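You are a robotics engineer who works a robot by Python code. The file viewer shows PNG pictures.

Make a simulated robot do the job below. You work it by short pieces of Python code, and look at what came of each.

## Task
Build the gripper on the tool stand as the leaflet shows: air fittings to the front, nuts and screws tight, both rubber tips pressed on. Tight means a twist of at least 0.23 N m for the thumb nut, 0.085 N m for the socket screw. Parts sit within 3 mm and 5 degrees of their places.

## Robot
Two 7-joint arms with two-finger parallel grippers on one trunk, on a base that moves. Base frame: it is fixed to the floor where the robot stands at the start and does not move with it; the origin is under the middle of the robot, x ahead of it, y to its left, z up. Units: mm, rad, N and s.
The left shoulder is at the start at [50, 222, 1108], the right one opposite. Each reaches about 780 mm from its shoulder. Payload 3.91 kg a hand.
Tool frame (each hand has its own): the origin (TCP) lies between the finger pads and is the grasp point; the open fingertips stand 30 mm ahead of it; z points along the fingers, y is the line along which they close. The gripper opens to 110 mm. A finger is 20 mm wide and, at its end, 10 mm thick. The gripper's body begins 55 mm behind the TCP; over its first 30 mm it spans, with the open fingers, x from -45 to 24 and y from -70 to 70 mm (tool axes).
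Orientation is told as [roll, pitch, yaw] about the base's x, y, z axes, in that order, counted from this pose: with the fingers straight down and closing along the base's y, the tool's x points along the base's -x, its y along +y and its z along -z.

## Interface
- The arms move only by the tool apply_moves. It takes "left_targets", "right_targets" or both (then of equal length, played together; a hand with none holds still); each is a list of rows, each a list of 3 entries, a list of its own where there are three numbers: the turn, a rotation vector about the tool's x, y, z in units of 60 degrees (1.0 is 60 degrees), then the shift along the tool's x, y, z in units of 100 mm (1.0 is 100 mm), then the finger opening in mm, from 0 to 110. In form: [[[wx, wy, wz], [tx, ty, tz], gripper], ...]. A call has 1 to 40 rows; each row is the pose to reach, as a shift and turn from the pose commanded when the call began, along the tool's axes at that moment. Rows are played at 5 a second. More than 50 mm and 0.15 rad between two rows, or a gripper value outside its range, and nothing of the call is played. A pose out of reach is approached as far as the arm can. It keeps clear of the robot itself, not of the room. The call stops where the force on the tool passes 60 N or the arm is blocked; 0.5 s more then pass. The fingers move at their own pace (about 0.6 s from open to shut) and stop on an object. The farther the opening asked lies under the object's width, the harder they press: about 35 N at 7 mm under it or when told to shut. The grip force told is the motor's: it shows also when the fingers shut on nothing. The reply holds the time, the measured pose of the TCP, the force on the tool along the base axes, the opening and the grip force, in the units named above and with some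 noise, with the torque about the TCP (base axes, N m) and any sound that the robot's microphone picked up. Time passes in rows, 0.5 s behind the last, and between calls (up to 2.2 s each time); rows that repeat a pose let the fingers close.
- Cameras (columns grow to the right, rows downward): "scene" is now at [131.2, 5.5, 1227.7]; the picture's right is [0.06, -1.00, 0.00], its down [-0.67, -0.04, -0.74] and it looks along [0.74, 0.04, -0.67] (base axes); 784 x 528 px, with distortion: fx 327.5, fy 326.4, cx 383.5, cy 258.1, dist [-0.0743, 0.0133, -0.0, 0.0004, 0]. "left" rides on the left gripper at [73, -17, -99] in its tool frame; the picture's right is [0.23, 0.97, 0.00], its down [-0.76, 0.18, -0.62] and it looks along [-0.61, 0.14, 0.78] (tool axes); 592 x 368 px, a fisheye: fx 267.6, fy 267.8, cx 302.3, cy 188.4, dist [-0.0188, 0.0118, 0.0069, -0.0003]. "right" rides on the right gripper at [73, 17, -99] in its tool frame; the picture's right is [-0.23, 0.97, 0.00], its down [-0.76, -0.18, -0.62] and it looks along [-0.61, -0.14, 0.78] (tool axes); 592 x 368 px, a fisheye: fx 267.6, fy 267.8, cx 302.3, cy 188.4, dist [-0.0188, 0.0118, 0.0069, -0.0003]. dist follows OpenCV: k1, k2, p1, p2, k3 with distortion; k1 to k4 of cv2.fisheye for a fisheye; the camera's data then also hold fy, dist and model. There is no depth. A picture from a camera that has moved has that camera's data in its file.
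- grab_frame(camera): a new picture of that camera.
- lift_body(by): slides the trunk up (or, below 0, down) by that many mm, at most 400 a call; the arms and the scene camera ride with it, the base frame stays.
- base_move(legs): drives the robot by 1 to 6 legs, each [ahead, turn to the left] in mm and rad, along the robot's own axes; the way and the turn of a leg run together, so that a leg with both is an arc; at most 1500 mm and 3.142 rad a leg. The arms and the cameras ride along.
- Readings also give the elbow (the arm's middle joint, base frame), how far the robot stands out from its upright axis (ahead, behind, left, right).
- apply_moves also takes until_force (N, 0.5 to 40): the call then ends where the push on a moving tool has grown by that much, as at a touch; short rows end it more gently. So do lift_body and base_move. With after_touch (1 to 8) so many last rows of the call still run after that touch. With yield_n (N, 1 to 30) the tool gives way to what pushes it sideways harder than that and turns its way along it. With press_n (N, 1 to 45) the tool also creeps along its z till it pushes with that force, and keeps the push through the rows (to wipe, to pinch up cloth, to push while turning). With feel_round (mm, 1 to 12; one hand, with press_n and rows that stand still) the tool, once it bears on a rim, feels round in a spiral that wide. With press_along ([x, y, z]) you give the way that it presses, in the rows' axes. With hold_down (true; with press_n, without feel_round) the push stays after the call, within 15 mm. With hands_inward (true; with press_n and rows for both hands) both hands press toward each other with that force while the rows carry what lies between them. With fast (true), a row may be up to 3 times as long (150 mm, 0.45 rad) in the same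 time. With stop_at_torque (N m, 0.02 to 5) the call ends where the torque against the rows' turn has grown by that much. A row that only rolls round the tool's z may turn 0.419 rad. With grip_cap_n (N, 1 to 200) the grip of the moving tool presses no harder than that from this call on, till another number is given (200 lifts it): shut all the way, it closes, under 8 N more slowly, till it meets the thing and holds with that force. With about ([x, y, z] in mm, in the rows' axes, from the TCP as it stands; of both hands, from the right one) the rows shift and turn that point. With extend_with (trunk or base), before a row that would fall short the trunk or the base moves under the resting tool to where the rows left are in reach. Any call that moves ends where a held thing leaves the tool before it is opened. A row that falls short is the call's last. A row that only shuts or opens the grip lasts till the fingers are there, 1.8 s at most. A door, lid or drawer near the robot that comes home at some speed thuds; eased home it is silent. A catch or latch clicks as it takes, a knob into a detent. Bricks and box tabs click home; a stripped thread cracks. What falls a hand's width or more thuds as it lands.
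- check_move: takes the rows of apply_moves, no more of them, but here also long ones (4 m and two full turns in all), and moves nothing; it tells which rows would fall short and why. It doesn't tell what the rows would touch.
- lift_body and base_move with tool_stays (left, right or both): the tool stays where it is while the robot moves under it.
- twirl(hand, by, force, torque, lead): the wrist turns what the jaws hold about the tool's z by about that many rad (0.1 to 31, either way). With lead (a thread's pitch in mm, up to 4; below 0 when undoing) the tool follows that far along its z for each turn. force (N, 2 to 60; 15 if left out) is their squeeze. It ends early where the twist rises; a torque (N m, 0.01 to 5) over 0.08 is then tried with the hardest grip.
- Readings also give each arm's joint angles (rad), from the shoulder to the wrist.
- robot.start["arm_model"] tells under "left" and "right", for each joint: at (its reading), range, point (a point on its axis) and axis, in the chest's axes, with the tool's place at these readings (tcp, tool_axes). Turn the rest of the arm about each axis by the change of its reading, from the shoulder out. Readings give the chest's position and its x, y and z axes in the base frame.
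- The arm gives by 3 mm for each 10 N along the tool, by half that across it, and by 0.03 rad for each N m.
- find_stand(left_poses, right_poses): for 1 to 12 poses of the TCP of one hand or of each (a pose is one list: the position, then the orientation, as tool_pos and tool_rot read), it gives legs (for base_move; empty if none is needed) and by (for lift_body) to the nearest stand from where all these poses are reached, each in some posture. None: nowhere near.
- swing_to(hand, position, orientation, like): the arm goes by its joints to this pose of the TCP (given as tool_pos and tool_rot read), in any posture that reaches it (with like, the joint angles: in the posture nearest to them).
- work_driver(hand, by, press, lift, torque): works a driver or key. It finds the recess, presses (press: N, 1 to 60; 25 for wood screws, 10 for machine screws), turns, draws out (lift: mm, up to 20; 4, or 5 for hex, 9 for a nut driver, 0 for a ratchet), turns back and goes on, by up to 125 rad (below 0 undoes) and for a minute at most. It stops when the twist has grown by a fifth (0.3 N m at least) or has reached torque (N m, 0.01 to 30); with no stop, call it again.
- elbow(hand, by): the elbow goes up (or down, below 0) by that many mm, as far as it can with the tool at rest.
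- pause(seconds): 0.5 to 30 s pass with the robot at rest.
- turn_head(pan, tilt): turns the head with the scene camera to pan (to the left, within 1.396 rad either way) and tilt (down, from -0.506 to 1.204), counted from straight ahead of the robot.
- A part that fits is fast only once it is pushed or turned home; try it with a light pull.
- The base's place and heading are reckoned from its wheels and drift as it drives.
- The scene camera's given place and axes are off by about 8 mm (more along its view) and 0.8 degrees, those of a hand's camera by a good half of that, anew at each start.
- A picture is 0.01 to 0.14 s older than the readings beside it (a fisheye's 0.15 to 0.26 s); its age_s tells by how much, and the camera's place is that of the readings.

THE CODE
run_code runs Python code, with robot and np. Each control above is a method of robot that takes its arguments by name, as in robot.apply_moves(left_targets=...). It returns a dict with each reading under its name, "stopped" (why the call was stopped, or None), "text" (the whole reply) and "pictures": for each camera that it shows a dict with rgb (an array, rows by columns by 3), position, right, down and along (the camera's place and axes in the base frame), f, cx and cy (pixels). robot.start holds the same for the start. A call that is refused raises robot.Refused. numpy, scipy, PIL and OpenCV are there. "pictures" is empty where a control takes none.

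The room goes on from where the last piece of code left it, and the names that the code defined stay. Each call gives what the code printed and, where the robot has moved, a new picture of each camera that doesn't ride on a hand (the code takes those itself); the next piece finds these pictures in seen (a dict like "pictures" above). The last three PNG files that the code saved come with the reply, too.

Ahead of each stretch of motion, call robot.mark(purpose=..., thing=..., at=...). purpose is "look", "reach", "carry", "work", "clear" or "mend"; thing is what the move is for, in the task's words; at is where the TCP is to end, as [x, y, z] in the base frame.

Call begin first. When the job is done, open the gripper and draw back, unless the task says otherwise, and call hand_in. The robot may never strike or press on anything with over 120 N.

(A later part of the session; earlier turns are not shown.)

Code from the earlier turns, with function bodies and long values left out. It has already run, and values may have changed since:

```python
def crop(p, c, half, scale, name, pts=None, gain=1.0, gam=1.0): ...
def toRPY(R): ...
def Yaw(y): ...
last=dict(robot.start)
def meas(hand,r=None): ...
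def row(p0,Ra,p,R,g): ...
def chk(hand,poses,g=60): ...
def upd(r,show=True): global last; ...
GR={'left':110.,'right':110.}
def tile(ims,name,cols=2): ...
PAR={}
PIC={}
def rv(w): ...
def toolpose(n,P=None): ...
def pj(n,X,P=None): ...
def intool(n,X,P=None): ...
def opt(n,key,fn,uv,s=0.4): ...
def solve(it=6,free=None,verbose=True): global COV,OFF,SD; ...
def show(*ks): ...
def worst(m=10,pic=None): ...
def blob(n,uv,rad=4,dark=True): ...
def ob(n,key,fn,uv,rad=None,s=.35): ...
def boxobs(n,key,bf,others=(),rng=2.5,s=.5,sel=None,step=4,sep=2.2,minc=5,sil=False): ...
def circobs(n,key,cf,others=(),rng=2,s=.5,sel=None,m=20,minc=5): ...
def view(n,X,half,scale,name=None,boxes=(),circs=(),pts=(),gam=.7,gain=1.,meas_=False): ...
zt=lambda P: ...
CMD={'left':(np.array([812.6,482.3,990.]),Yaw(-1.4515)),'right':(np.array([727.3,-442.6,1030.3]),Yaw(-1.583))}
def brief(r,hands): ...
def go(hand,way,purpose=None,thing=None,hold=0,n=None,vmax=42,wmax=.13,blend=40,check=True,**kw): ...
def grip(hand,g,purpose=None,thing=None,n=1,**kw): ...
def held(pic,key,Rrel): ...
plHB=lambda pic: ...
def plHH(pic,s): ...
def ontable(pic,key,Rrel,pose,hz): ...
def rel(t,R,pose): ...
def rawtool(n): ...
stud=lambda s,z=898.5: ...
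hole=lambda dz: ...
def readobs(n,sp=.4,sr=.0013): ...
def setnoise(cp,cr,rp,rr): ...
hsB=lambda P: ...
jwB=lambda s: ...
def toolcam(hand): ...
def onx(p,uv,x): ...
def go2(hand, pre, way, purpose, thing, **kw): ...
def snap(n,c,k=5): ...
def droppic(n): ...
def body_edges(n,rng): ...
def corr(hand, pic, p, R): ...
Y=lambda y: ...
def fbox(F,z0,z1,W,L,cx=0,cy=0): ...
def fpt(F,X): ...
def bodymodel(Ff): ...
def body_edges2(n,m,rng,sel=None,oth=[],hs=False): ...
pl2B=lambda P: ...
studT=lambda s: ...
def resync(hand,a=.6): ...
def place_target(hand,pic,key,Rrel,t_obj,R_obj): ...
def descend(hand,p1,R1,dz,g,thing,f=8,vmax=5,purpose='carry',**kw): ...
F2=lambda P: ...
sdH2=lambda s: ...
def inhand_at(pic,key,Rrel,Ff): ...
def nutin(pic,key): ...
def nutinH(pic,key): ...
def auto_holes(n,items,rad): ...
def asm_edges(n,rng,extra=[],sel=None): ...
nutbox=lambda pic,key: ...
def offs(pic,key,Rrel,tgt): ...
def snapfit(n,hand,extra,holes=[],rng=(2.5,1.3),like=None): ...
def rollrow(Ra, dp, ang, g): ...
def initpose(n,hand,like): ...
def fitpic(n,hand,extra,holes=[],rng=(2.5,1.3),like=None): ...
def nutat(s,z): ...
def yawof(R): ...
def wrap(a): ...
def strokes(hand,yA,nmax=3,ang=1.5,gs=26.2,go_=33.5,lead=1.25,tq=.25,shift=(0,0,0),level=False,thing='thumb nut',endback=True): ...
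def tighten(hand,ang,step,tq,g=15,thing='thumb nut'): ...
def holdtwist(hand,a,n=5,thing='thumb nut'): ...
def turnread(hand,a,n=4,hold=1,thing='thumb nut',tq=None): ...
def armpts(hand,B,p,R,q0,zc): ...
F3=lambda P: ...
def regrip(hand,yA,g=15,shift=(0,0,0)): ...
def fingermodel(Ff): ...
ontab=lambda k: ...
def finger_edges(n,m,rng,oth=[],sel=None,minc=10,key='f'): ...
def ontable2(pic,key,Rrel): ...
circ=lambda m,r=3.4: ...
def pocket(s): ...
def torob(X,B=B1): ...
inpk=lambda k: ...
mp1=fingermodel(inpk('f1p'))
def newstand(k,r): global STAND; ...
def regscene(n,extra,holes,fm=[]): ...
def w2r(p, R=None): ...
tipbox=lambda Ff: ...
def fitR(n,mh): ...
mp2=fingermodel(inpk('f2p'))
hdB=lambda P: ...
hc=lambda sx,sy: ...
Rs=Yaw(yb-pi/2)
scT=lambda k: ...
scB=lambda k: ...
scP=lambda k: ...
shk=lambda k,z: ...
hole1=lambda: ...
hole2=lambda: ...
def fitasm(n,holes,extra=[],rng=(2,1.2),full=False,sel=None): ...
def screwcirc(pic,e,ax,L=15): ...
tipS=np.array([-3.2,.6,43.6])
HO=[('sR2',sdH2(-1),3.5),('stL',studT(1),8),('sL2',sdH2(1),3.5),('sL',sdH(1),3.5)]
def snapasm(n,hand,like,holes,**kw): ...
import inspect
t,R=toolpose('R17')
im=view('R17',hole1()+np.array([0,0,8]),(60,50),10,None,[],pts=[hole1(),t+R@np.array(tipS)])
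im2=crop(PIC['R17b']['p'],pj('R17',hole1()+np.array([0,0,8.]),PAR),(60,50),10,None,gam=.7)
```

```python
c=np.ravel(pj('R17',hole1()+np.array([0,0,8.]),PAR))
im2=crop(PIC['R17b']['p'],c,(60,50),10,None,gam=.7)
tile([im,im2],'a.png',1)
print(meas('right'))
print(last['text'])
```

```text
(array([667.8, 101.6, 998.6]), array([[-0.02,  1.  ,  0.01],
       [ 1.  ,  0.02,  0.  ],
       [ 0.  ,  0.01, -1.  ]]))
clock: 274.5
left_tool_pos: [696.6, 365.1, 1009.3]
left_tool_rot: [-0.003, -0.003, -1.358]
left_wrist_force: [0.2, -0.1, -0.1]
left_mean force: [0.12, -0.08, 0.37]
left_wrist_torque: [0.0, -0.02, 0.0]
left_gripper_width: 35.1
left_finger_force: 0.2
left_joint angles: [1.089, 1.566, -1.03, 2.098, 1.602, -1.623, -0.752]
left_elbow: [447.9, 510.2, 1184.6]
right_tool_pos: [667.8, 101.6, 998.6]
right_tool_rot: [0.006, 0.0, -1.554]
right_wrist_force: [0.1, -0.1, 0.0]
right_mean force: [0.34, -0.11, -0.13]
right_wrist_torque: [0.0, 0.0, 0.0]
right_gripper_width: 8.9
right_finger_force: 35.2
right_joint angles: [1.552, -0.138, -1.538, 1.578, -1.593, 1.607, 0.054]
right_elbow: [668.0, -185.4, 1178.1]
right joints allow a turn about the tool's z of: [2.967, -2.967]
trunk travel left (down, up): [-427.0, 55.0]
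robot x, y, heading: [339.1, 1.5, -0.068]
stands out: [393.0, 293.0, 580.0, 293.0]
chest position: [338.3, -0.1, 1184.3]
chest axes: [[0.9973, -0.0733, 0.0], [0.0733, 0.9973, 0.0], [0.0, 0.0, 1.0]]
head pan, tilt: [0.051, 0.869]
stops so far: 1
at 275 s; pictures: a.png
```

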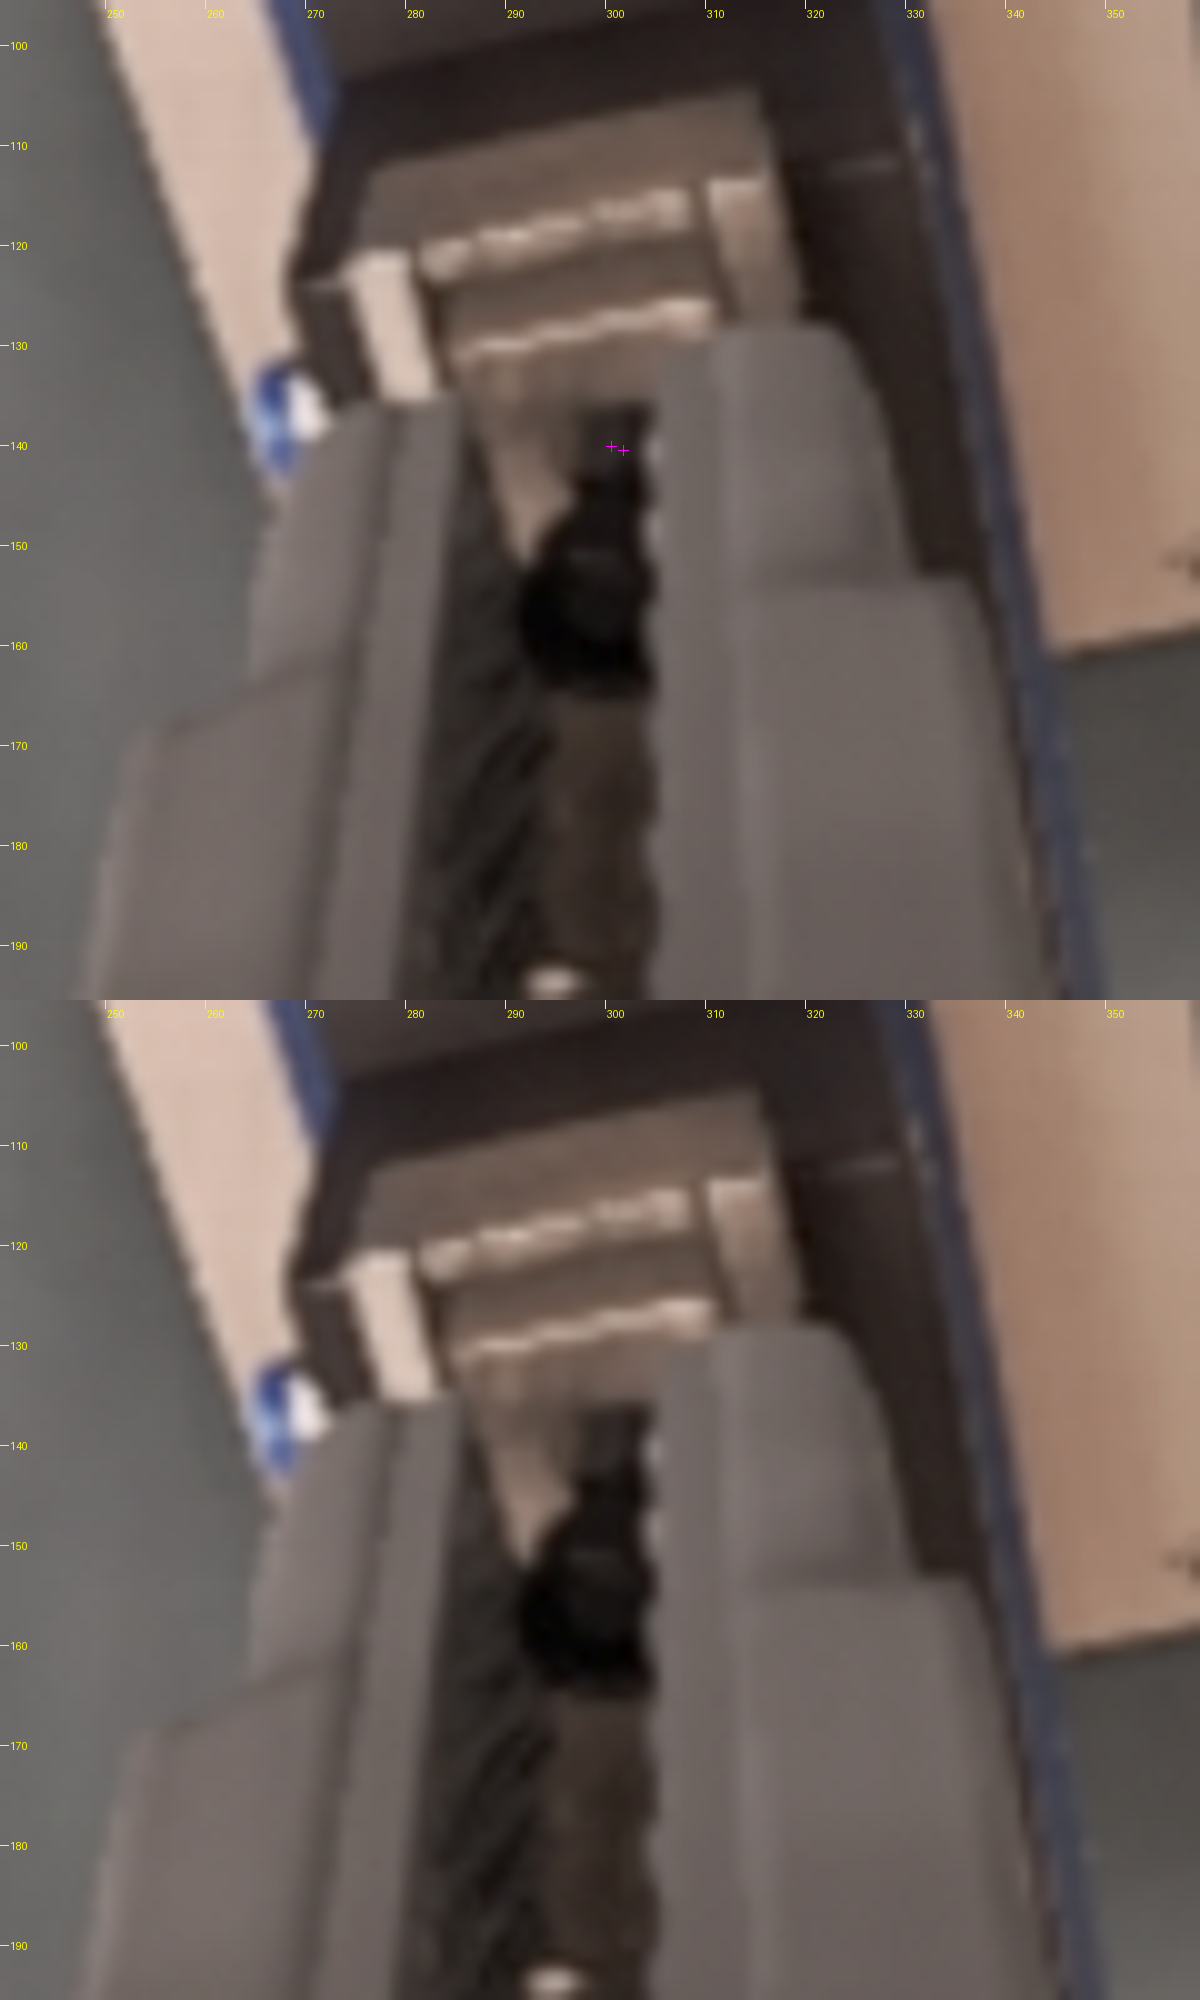

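```python
p0,Ra=CMD['right']
p1=p0+np.array([-0.7,-0.8,-1.0])
r=descend('right',p1,Ra,13.5,2,'socket screw',f=4,vmax=2)
print(r['stopped']); print(meas('right')[0], CMD['right'][0])
snap('R18','right')
c=np.ravel(pj('R17',hole1()+np.array([0,0,8.]),PAR))
tile([crop(PIC['R18']['p'],c,(70,60),9,None,gam=.7)],'a.png',1)
```

```text
t=276.9 stopped=stopped in row 9 (right hand): the force on the tool changed by as much as was asked; the commanded pose now lies on the row's line, as far along as the tool got
 right p=[667.6 101.2 984.2] rpy=[0.007, -0.005, -1.555] dev=[ 1.11 -0.14  1.5 ] drot=[-4. -4. -6.] F=[3.1, -2.6, 0.9] T=[-0.03, 0.01, 0.04] w=8.8 grip=34.8 q=[ 1.53 -0.14 -1.56  1.58 -1.62  1.59  0.06] 
 chest z 1184.3 ["right joints allow a turn about the tool's z of: [2.967, -2.967]", 'stops so far: 1', "stopped in row 9 (right hand): the force on the tool changed by as much as was asked; the commanded pose now lies on the row's line, as far along as the tool got"]
stopped in row 9 (right hand): the force on the tool changed by as much as was asked; the commanded pose now lies on the row's line, as far along as the tool got
[667.6 101.2 984.2] [666.49 101.34 984.2 ]
at 277 s; pictures: scene, a.png
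```

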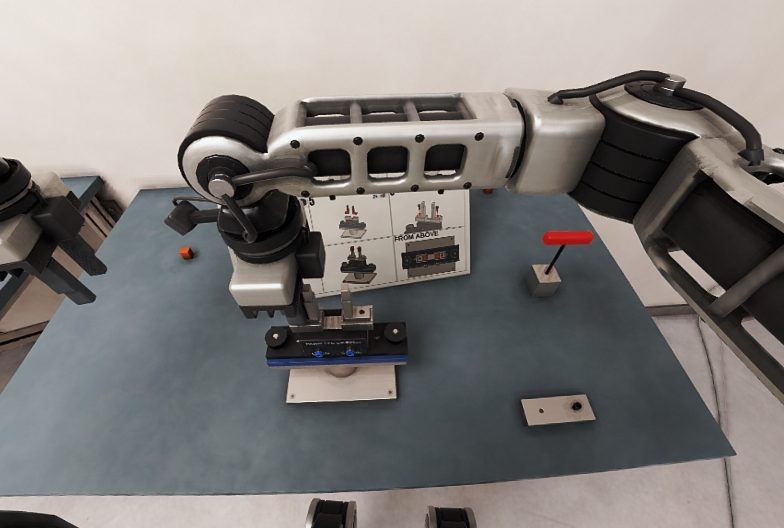

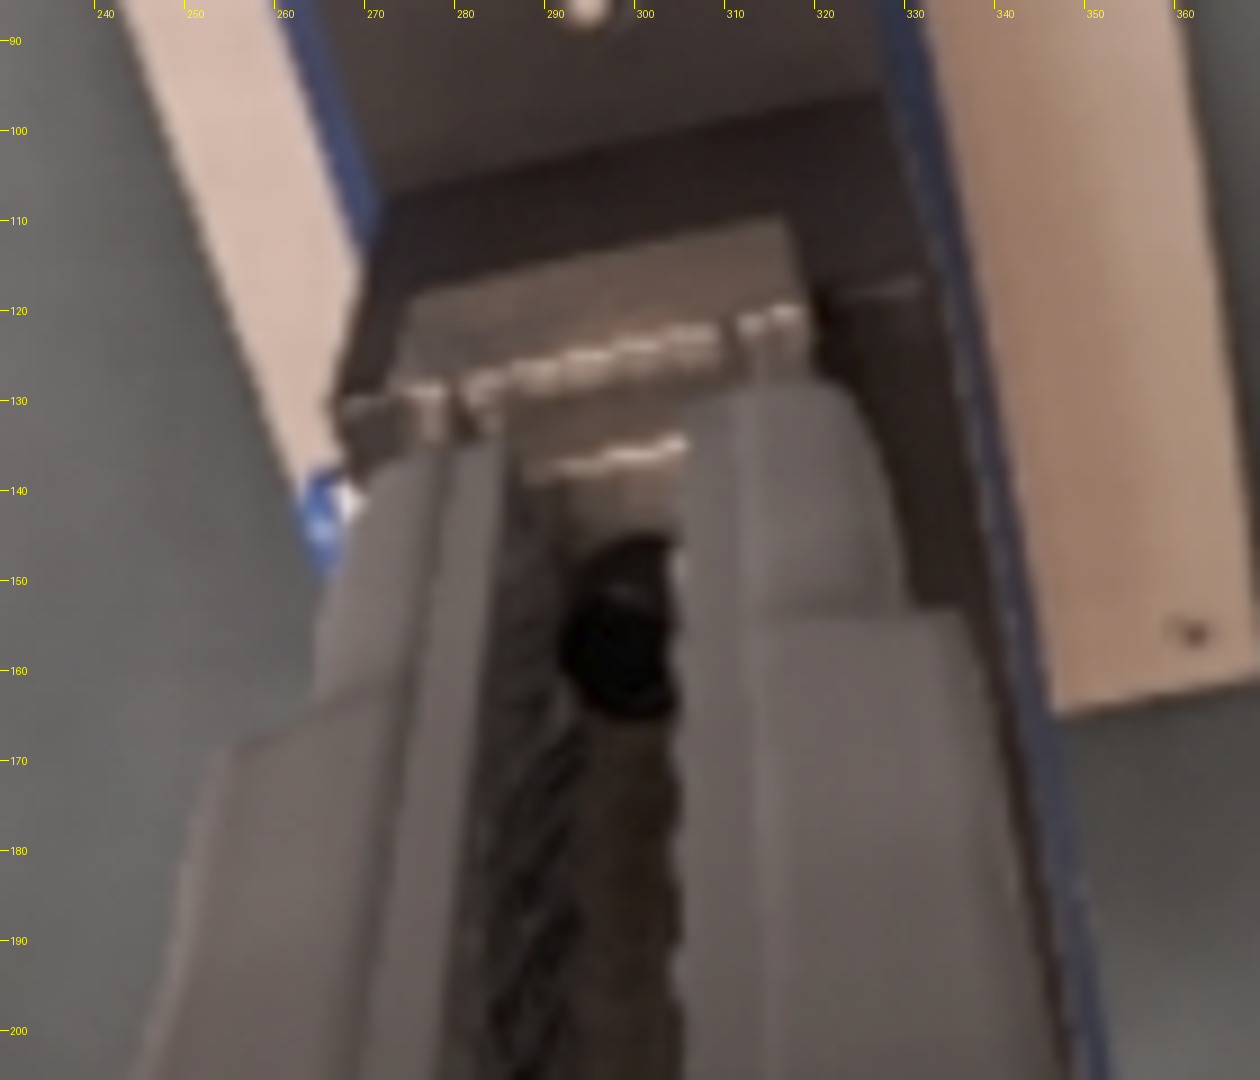

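```python
p0,Ra=CMD['right']
pm=meas('right')[0]
pu=np.array([667.0,103.0,1052.])
r=go2('right',[(np.array([667.2,101.6,984.6]),Ra,17),(np.array([667.2,101.6,984.6]),Ra,17)],[(np.array([667.2,102.3,1010.]),Ra,17),(pu,Ra,22)],'clear','socket screw')
snap('R19','right')
tile([crop(PIC['R19']['p'],(296,130),(90,80),7,None,gam=.7)],'a.png',1)
```

```text
t=278.8 stopped=None
 right p=[ 667.1  103.4 1051.2] rpy=[0.008, 0.002, -1.55] dev=[ 0.1  0.4 -0.8] drot=[ 3. -5. -1.] F=[0.4, -0.1, -0.3] T=[0.02, 0.01, 0.02] w=21.8 grip=0.0 q=[ 1.64 -0.14 -1.44  1.57 -1.51  1.69  0.05] 
 chest z 1184.2 ["right joints allow a turn about the tool's z of: [2.967, -2.967]", 'stops so far: 1']
at 279 s; pictures: scene, a.png
```

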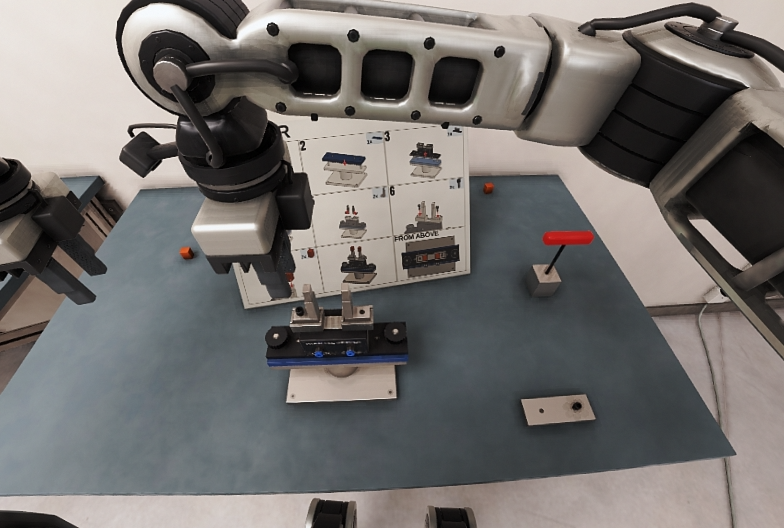

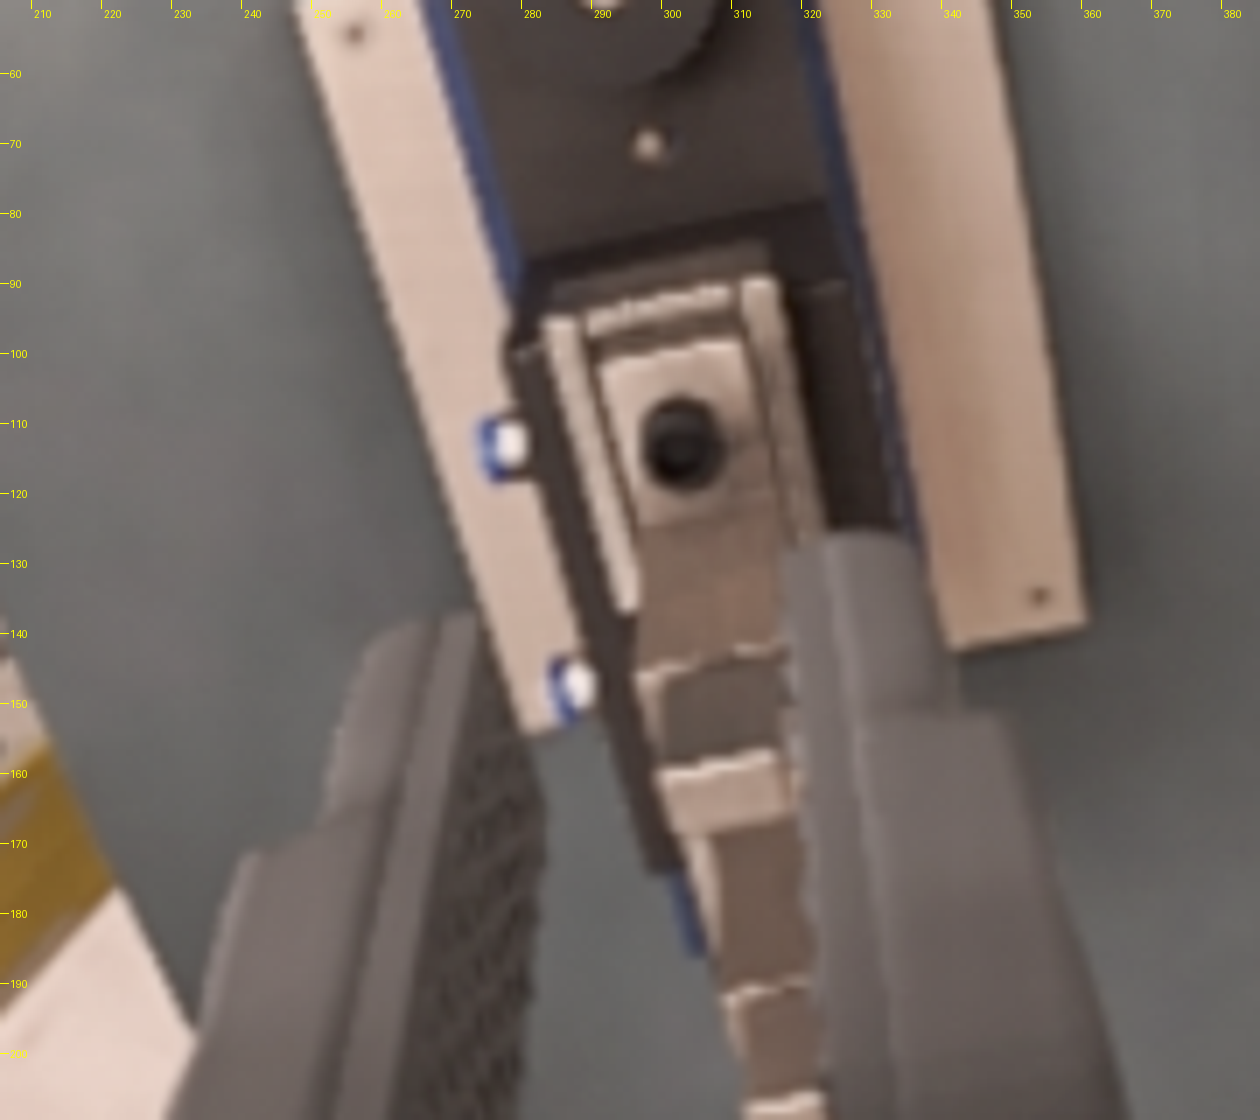

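```python
import linecache
c2=PAR['sc2']
t,Rs_=w2r([c2[0],c2[1]-4,866],Rs); print(t)
r=go('right',[([660,10,1054],Rs_,24),([628,-170,1010],Rs_,24),(t+[22,14,92],Rs_,24),(t+[0,0,35],Rs_,24),(t,Rs_,22)],'reach','socket screw',hold=2,blend=25,vmax=38)
if r:
    snap('R20','right'); initpose('R20','right','R13'); readobs('R20',1.2,.0015)
    tile([view('R20',(300,130),(70,70),6,None,[hdB],circs=[scT('sc2')],gam=.6),view('R20',np.r_[PAR['sc2'],816],(20,20),21,None,circs=[scT('sc2')],gam=.45)],'a.png')
```

```text
[ 587.21 -278.92  866.  ]
t=282.2 stopped=None
 right p=[ 583.3 -276.6  865.8] rpy=[-0.003, 0.004, -1.554] dev=[-3.91  2.32 -0.2 ] drot=[ 4.  3. -2.] F=[0.4, -0.2, 0.6] T=[0.01, 0.0, -0.01] w=21.9 grip=0.0 q=[ 1.09  1.3  -1.63  2.39 -2.05  1.32 -0.51] 
 chest z 1184.3 ["right joints allow a turn about the tool's z of: [3.491, -2.443]", 'stops so far: 1']
at 282 s; pictures: scene, a.png
```

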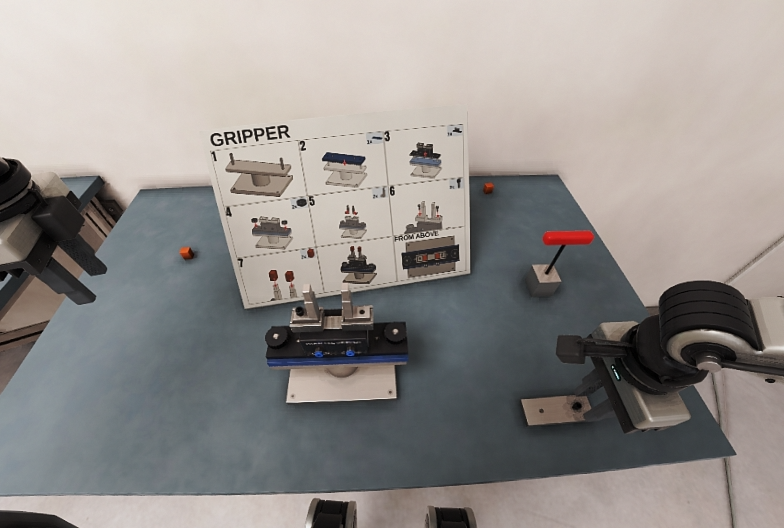

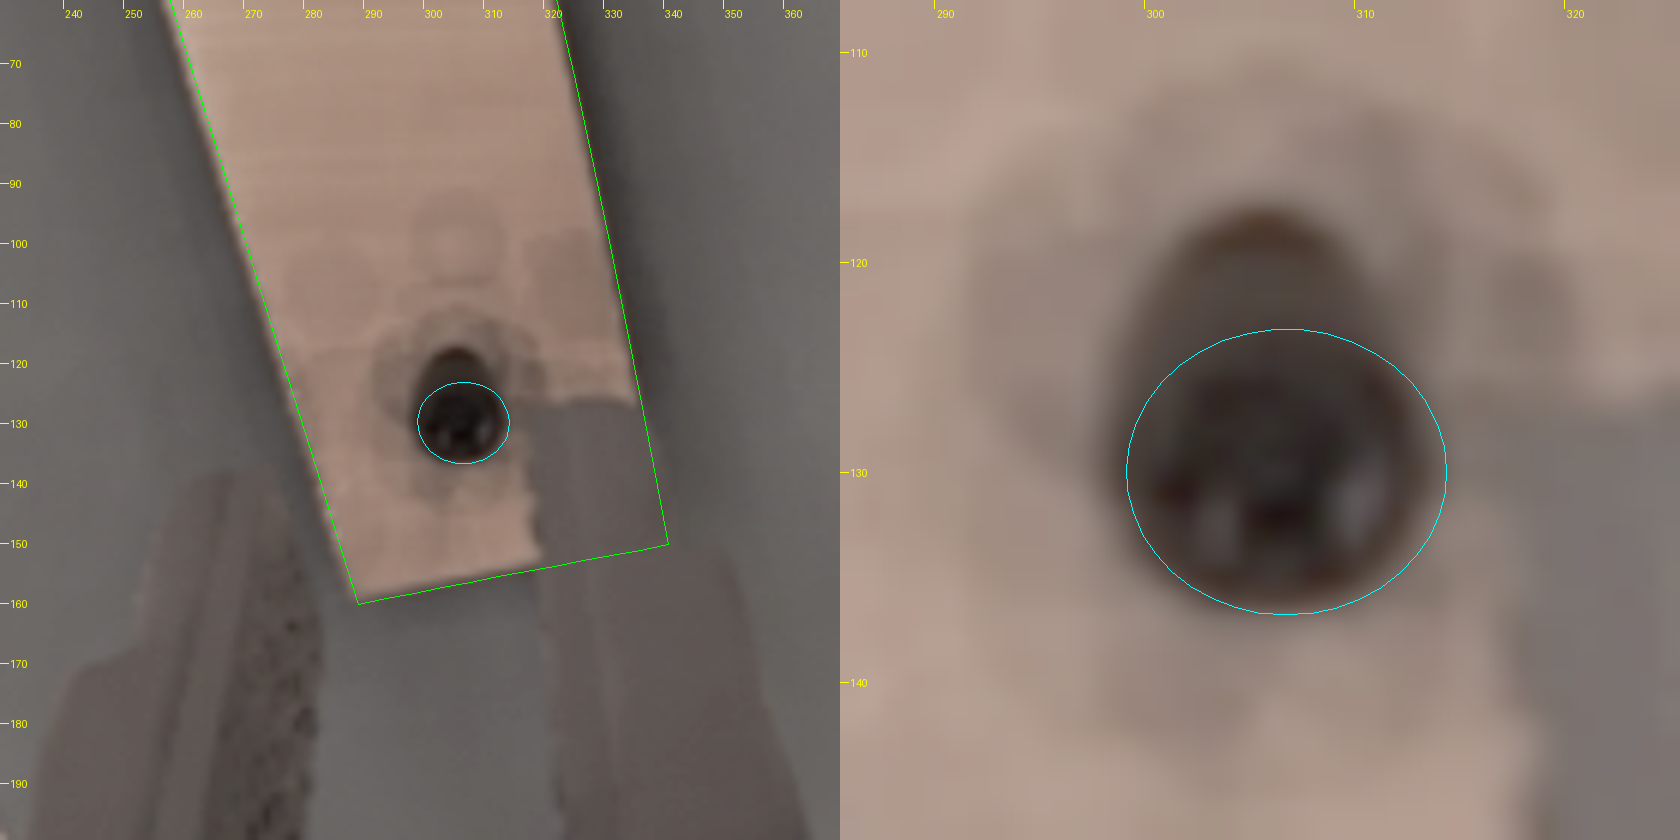

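```python
opt('R20','sc2',scP('sc2'),(306.3,129.9),.5)
for g in(2,1.2):
    boxobs('R20','hd',hdB,rng=g,sel=lambda l,u:l[2]==1,sep=.5); circobs('R20','sc2c',scT('sc2'),rng=g*.8,sel=lambda x,o:x[:2]@o[:2]<.2*np.linalg.norm(x[:2])*np.linalg.norm(o[:2])); solve(3)
worst(4,['R20']); show('sc1','sc2','sc_d','hd_d','zt')
t_,R_=toolpose('R20'); print('screw top in tool',R_.T@(scP('sc2')(PAR)-t_),t_,toRPY(R_))
print([ (j['range']) for j in robot.start['arm_model']['right']['joints']] if 'joints' in robot.start['arm_model']['right'] else robot.start['arm_model']['right'])
tile([view('R20',(300,130),(70,70),6,None,[hdB],circs=[scT('sc2')],gam=.6),view('R20',np.r_[PAR['sc2'],816],(20,20),21,None,circs=[scT('sc2'),scB('sc2'),shk('sc2',zt(PAR)+PAR['hd_d'][2])],gam=.45)],'a.png')
```

```text
rms 0.4449381783606328 n 4968 step 0.10470893025396887
rms 0.44479686761483817 n 4967 step 0.0009505273305441572
[(0.6, ('R20', 'sc2')), (0.5, ('R20', 'read')), (0.3, ('R20', 'sc2c')), (0.2, ('R20', 'hd'))]
sc1 [ 586.266 -225.28 ] +- [0.275 0.417]
sc2 [ 587.782 -275.233] +- [0.294 0.422]
sc_d [818.33    4.625   5.   ] +- [0.71  0.108 0.3  ]
hd_d [99.87  36.098  9.145] +- [0.198 0.09  0.411]
zt [798.034] +- [0.422]
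screw top in tool [ 1.92  4.23 46.35] [ 583.76 -277.4   864.69] [-0.    0.   -1.55]
{'at': [1.78373, 0.33196, -1.29678, 1.41948, -1.4118, 1.93609, -1.99596], 'range': [[-1.15192, 2.96706], [-0.40143, 2.56563], [-2.56563, 2.56563], [0.03491, 2.51327], [-2.86234, 2.86234], [-2.00713, 2.00713], [-3.00197, 3.00197]], 'point': [[50.0, -157.8, 0.0], [50.0, -222.2, 0.0], [132.5, -251.3, 17.8], [330.0, -301.0, 66.1], [383.1, -231.8, 101.9], [458.7, -65.2, 171.9], [458.6, -65.2, 116.9]], 'axis': [[0.0, -1.0, 0.0], [0.2113, 0.0, -0.9774], [0.9241, -0.3259, 0.1998], [-0.2896, -0.2559, 0.9223], [0.3859, 0.8506, 0.3571], [-0.9107, 0.4131, 0.0003], [-0.0003, 0.0001, -1.0]], 'slides': [False, False, False, False, False, False, False], 'tcp': [458.6, -65.2, -18.1], 'tool_axes': [[-1.0, 0.0006, 0.0003], [0.0006, 1.0, 0.0001], [-0.0003, 0.0001, -1.0]]}
at 282 s; pictures: a.png
```

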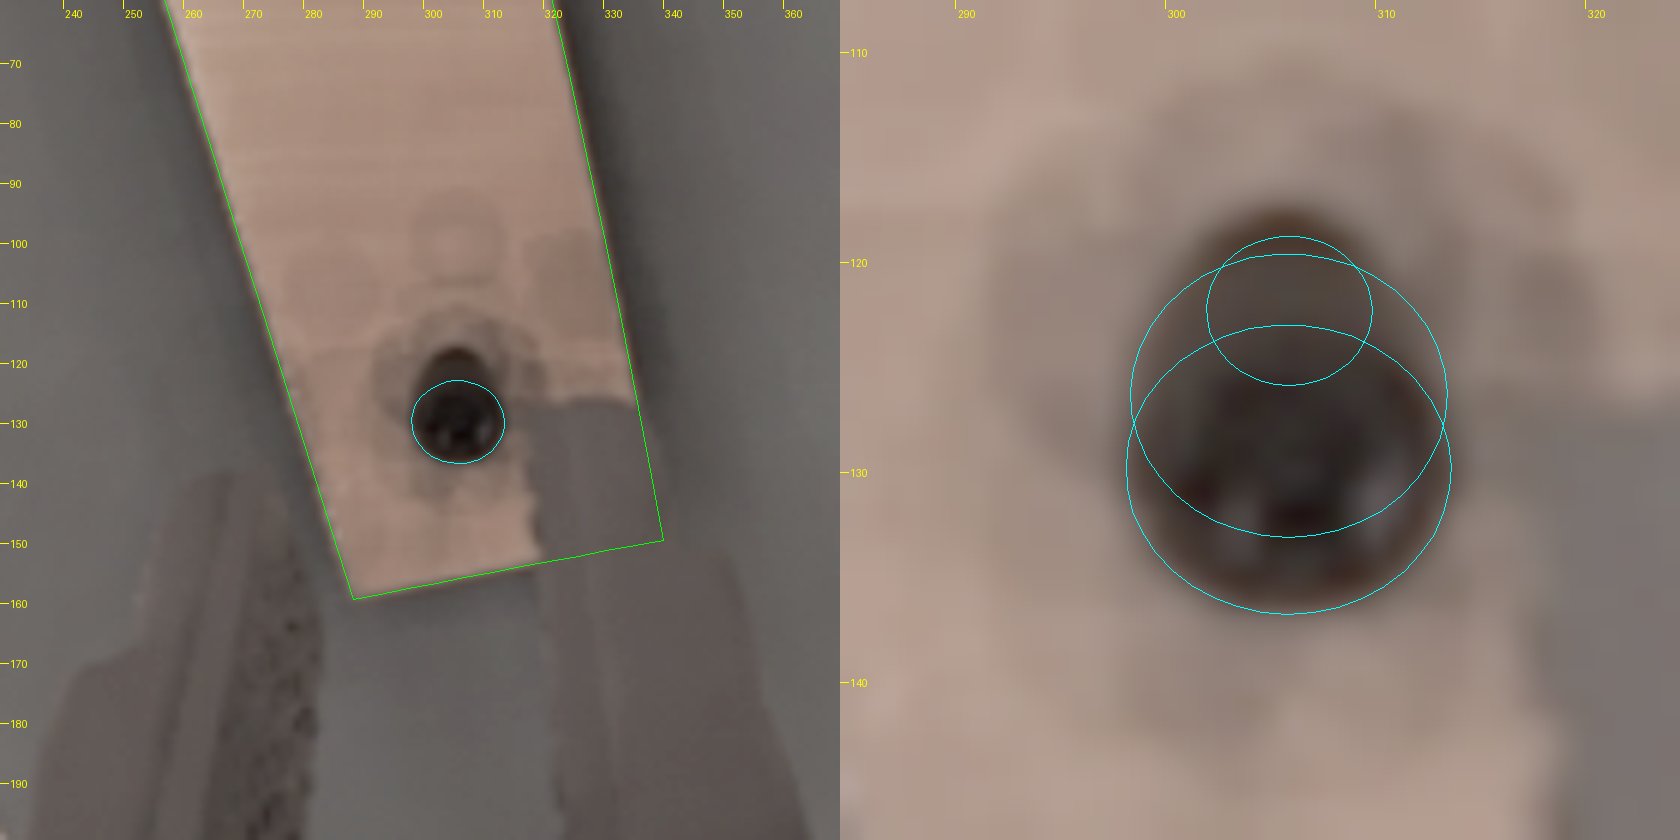

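```python
p,R=corr('right','R20',[PAR['sc2'][0],PAR['sc2'][1]-4,841.6],Rs); print(p-CMD['right'][0])
p=CMD['right'][0]+(p-CMD['right'][0])*[.65,.6,1]
go('right',[(p+[0,0,13],R,20),(p,R,18)],'reach','socket screw',vmax=14,blend=6,hold=2)
snap('R21','right'); initpose('R21','right','R20'); readobs('R21',1.2,.0015)
for g in(3,1.2):
    boxobs('R21','hd',hdB,rng=g,sel=lambda l,u:l[2]==1,sep=.5); solve(3,free=lambda k:k=='n_R21',verbose=False)
t_,R_=toolpose('R21'); print('screw top in tool',R_.T@(scP('sc2')(PAR)-t_),t_)
view('R21',(300,150),(50,45),8,'a.png',[hdB],circs=[scT('sc2')],gam=.5)
```

```text
[  4.02  -1.83 -23.09]
t=283.5 stopped=None
 right p=[ 588.  -279.7  842.9] rpy=[0.0, -0.008, -1.554] dev=[-1.83  0.32 -0.01] drot=[-4.  4. -4.] F=[-1.0, 0.0, -0.3] T=[0.01, 0.03, 0.05] w=19.3 grip=0.0 q=[ 1.05  1.27 -1.66  2.33 -2.11  1.27 -0.51] 
 chest z 1184.2 ["right joints allow a turn about the tool's z of: [3.491, -2.443]", 'stops so far: 1']
screw top in tool [ 4.43  0.23 23.05] [ 587.62 -279.49  841.41]
at 284 s; pictures: scene, a.png
```

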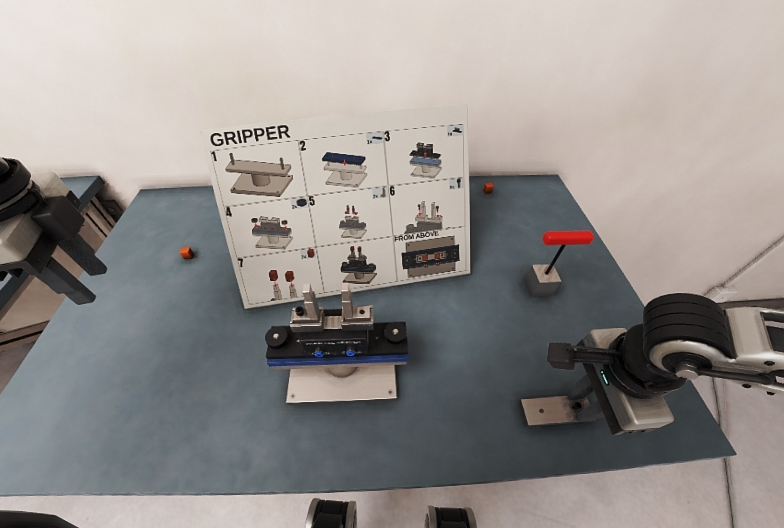

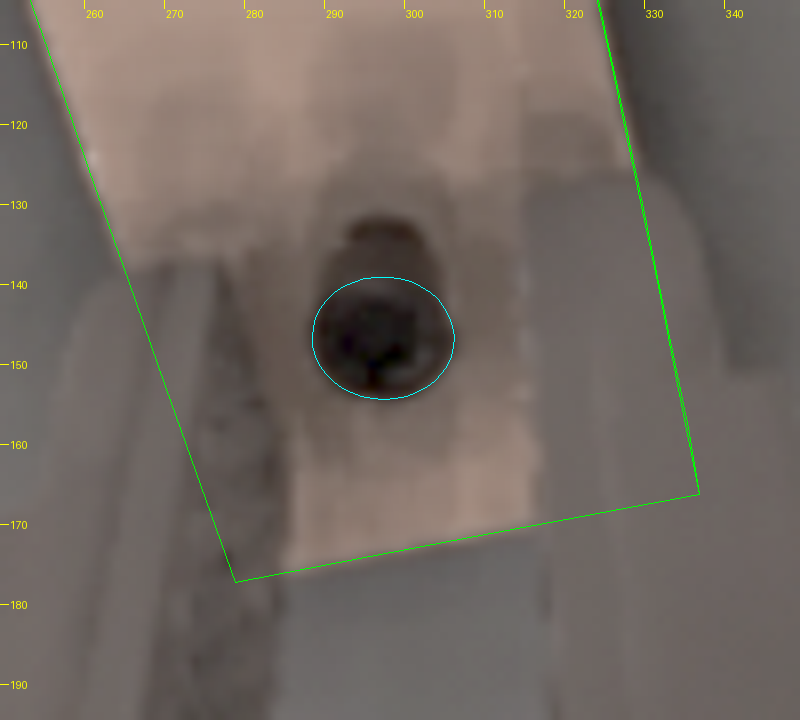

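```python
grip('right',2,'reach','socket screw',n=2)
snap('R22','right'); initpose('R22','right','R21'); readobs('R22',1.2,.0015)
for g in(3,1.2):
    boxobs('R22','hd',hdB,rng=g,sel=lambda l,u:l[2]==1,sep=.5); solve(3,free=lambda k:k=='n_R22',verbose=False)
t_,R_=toolpose('R22'); e2=R_.T@(scP('sc2')(PAR)-t_); print('screw top in tool',e2,t_)
view('R22',(300,150),(40,35),10,'a.png',[hdB],circs=[scT('sc2')],gam=.5)
```

```text
t=284.3 stopped=None
 right p=[ 588.1 -279.7  842.8] rpy=[0.0, -0.008, -1.554] dev=[-1.73  0.32 -0.11] drot=[-4.  4. -4.] F=[0.2, 0.9, -0.7] T=[0.04, -0.01, 0.0] w=9.0 grip=35.0 q=[ 1.05  1.27 -1.66  2.33 -2.11  1.27 -0.51] 
 chest z 1184.2 ["right joints allow a turn about the tool's z of: [3.491, -2.443]", 'stops so far: 1']
screw top in tool [ 4.26 -0.2  23.13] [ 588.04 -279.32  841.5 ]
at 284 s; pictures: scene, a.png
```

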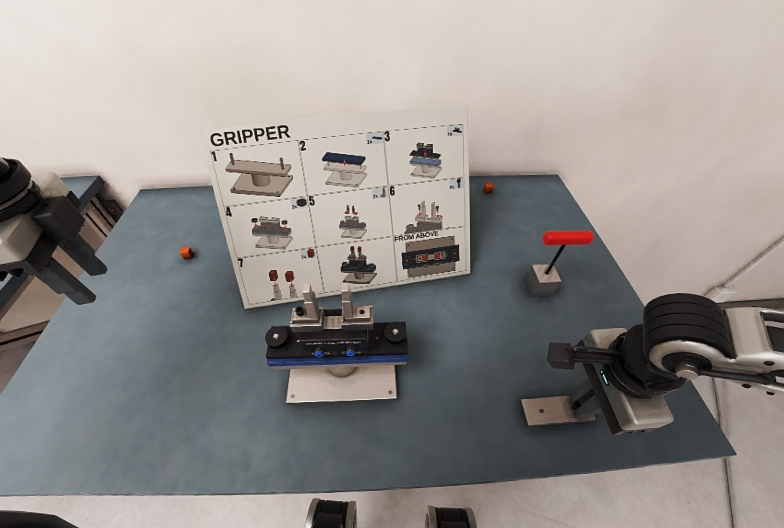

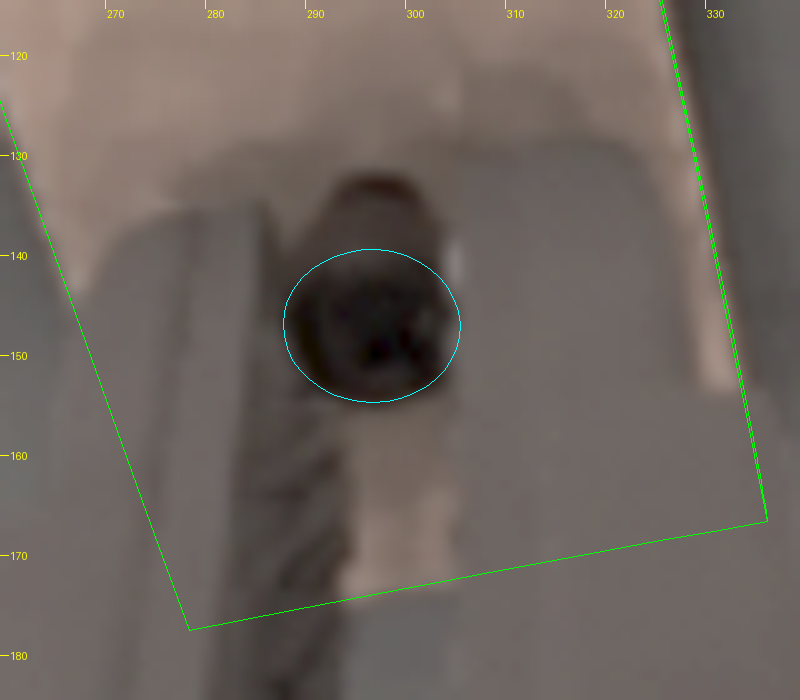

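```python
p0,Ra=CMD['right']
go('right',[(p0+[0,0,27],Ra,2)],'carry','socket screw',vmax=16)
snap('R23','right'); initpose('R23','right','R22'); readobs('R23',1.2,.0015)
tile([view('R23',(298,140),(22,26),18,None,gam=.45),view('R23',(298,140),(22,26),18,None,circs=screwcirc('R23',e2,[0,0,1]),gam=.45)],'a.png',2)
```

```text
t=285.4 stopped=None
 right p=[ 589.3 -278.1  869.7] rpy=[0.002, -0.008, -1.554] dev=[-0.53  1.92 -0.21] drot=[-4.  2. -4.] F=[1.4, 0.4, -0.1] T=[0.03, -0.02, 0.01] w=9.0 grip=34.8 q=[ 1.1   1.3  -1.62  2.38 -2.04  1.33 -0.52] 
 chest z 1184.2 ["right joints allow a turn about the tool's z of: [3.491, -2.443]", 'stops so far: 1']
at 285 s; pictures: scene, a.png
```

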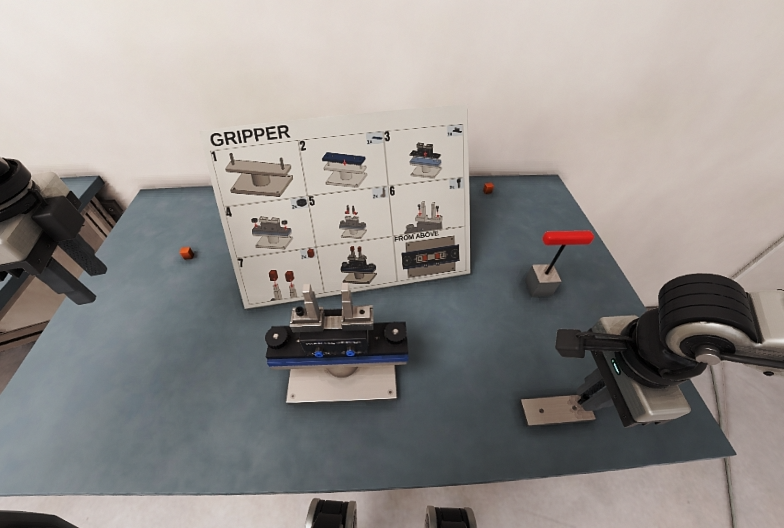

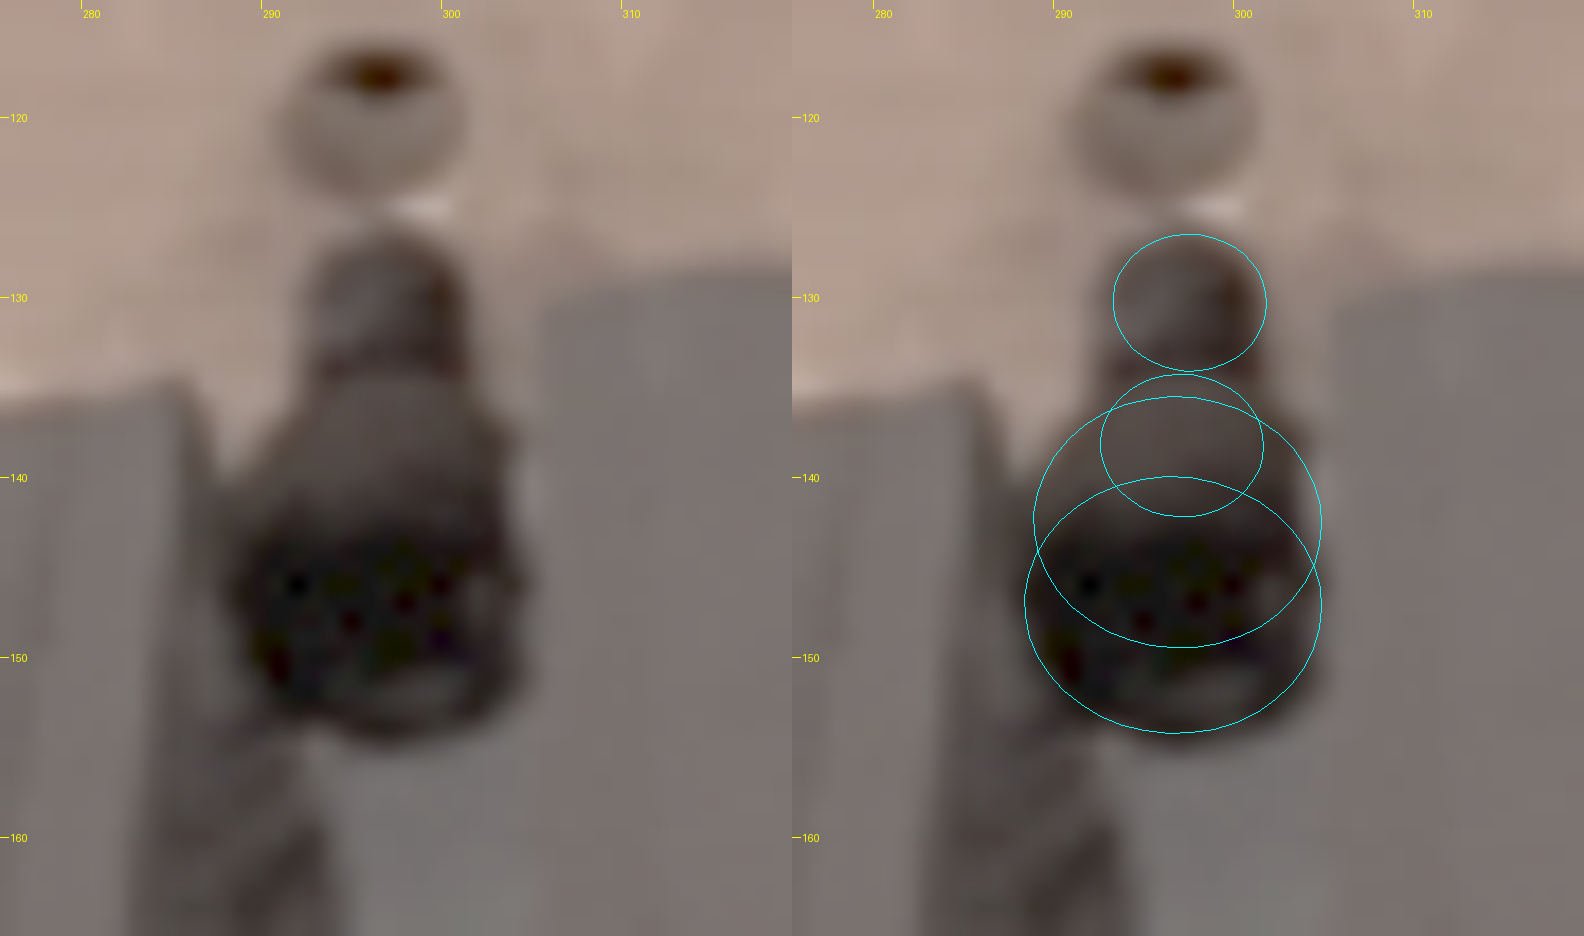

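```python
tipS2=np.array([4.2,-.6,43.3])
p0,Ra=CMD['right']; t,Rs_=w2r(hole2()+[.7,-4.2-1.5,54.5],Rs); print(t)
Rs_=rv(np.array([-.001,-.001,.003]))@Rs_
r=go('right',[(p0+[8,8,35],Ra,2),([622,-170,1000],Ra,2),([t[0]-6,t[1]-45,1036],Rs_,2),([t[0],t[1]-3,1030],Rs_,2),(t,Rs_,2)],'carry','socket screw',hold=2,blend=22,vmax=36)
snap('R24','right'); initpose('R24','right','R17'); readobs('R24',1.2,.0015); snap('S37','scene')
tile([view('R24',(300,140),(110,110),4,None,mp1['boxes']+mp2['boxes'],pts=[hole2()]+[f(PAR) for _,f,_ in HO],gam=.6),view('S37',hole2(),(35,35),12,None,mp2['boxes'],gam=.7)],'a.png',2)
```

```text
[ 670.37   18.1  1005.74]
t=288.5 stopped=None
 right p=[ 669.    17.6 1006.9] rpy=[-0.002, -0.003, -1.548] dev=[-1.37 -0.5   1.16] drot=[-2.  3.  1.] F=[0.5, -0.3, -0.2] T=[0.02, 0.04, 0.01] w=8.9 grip=35.0 q=[ 1.5   0.14 -1.48  1.85 -1.61  1.67  0.04] 
 chest z 1187.2 ["right joints allow a turn about the tool's z of: [2.967, -2.967]", 'stops so far: 1']
at 289 s; pictures: scene, a.png
```

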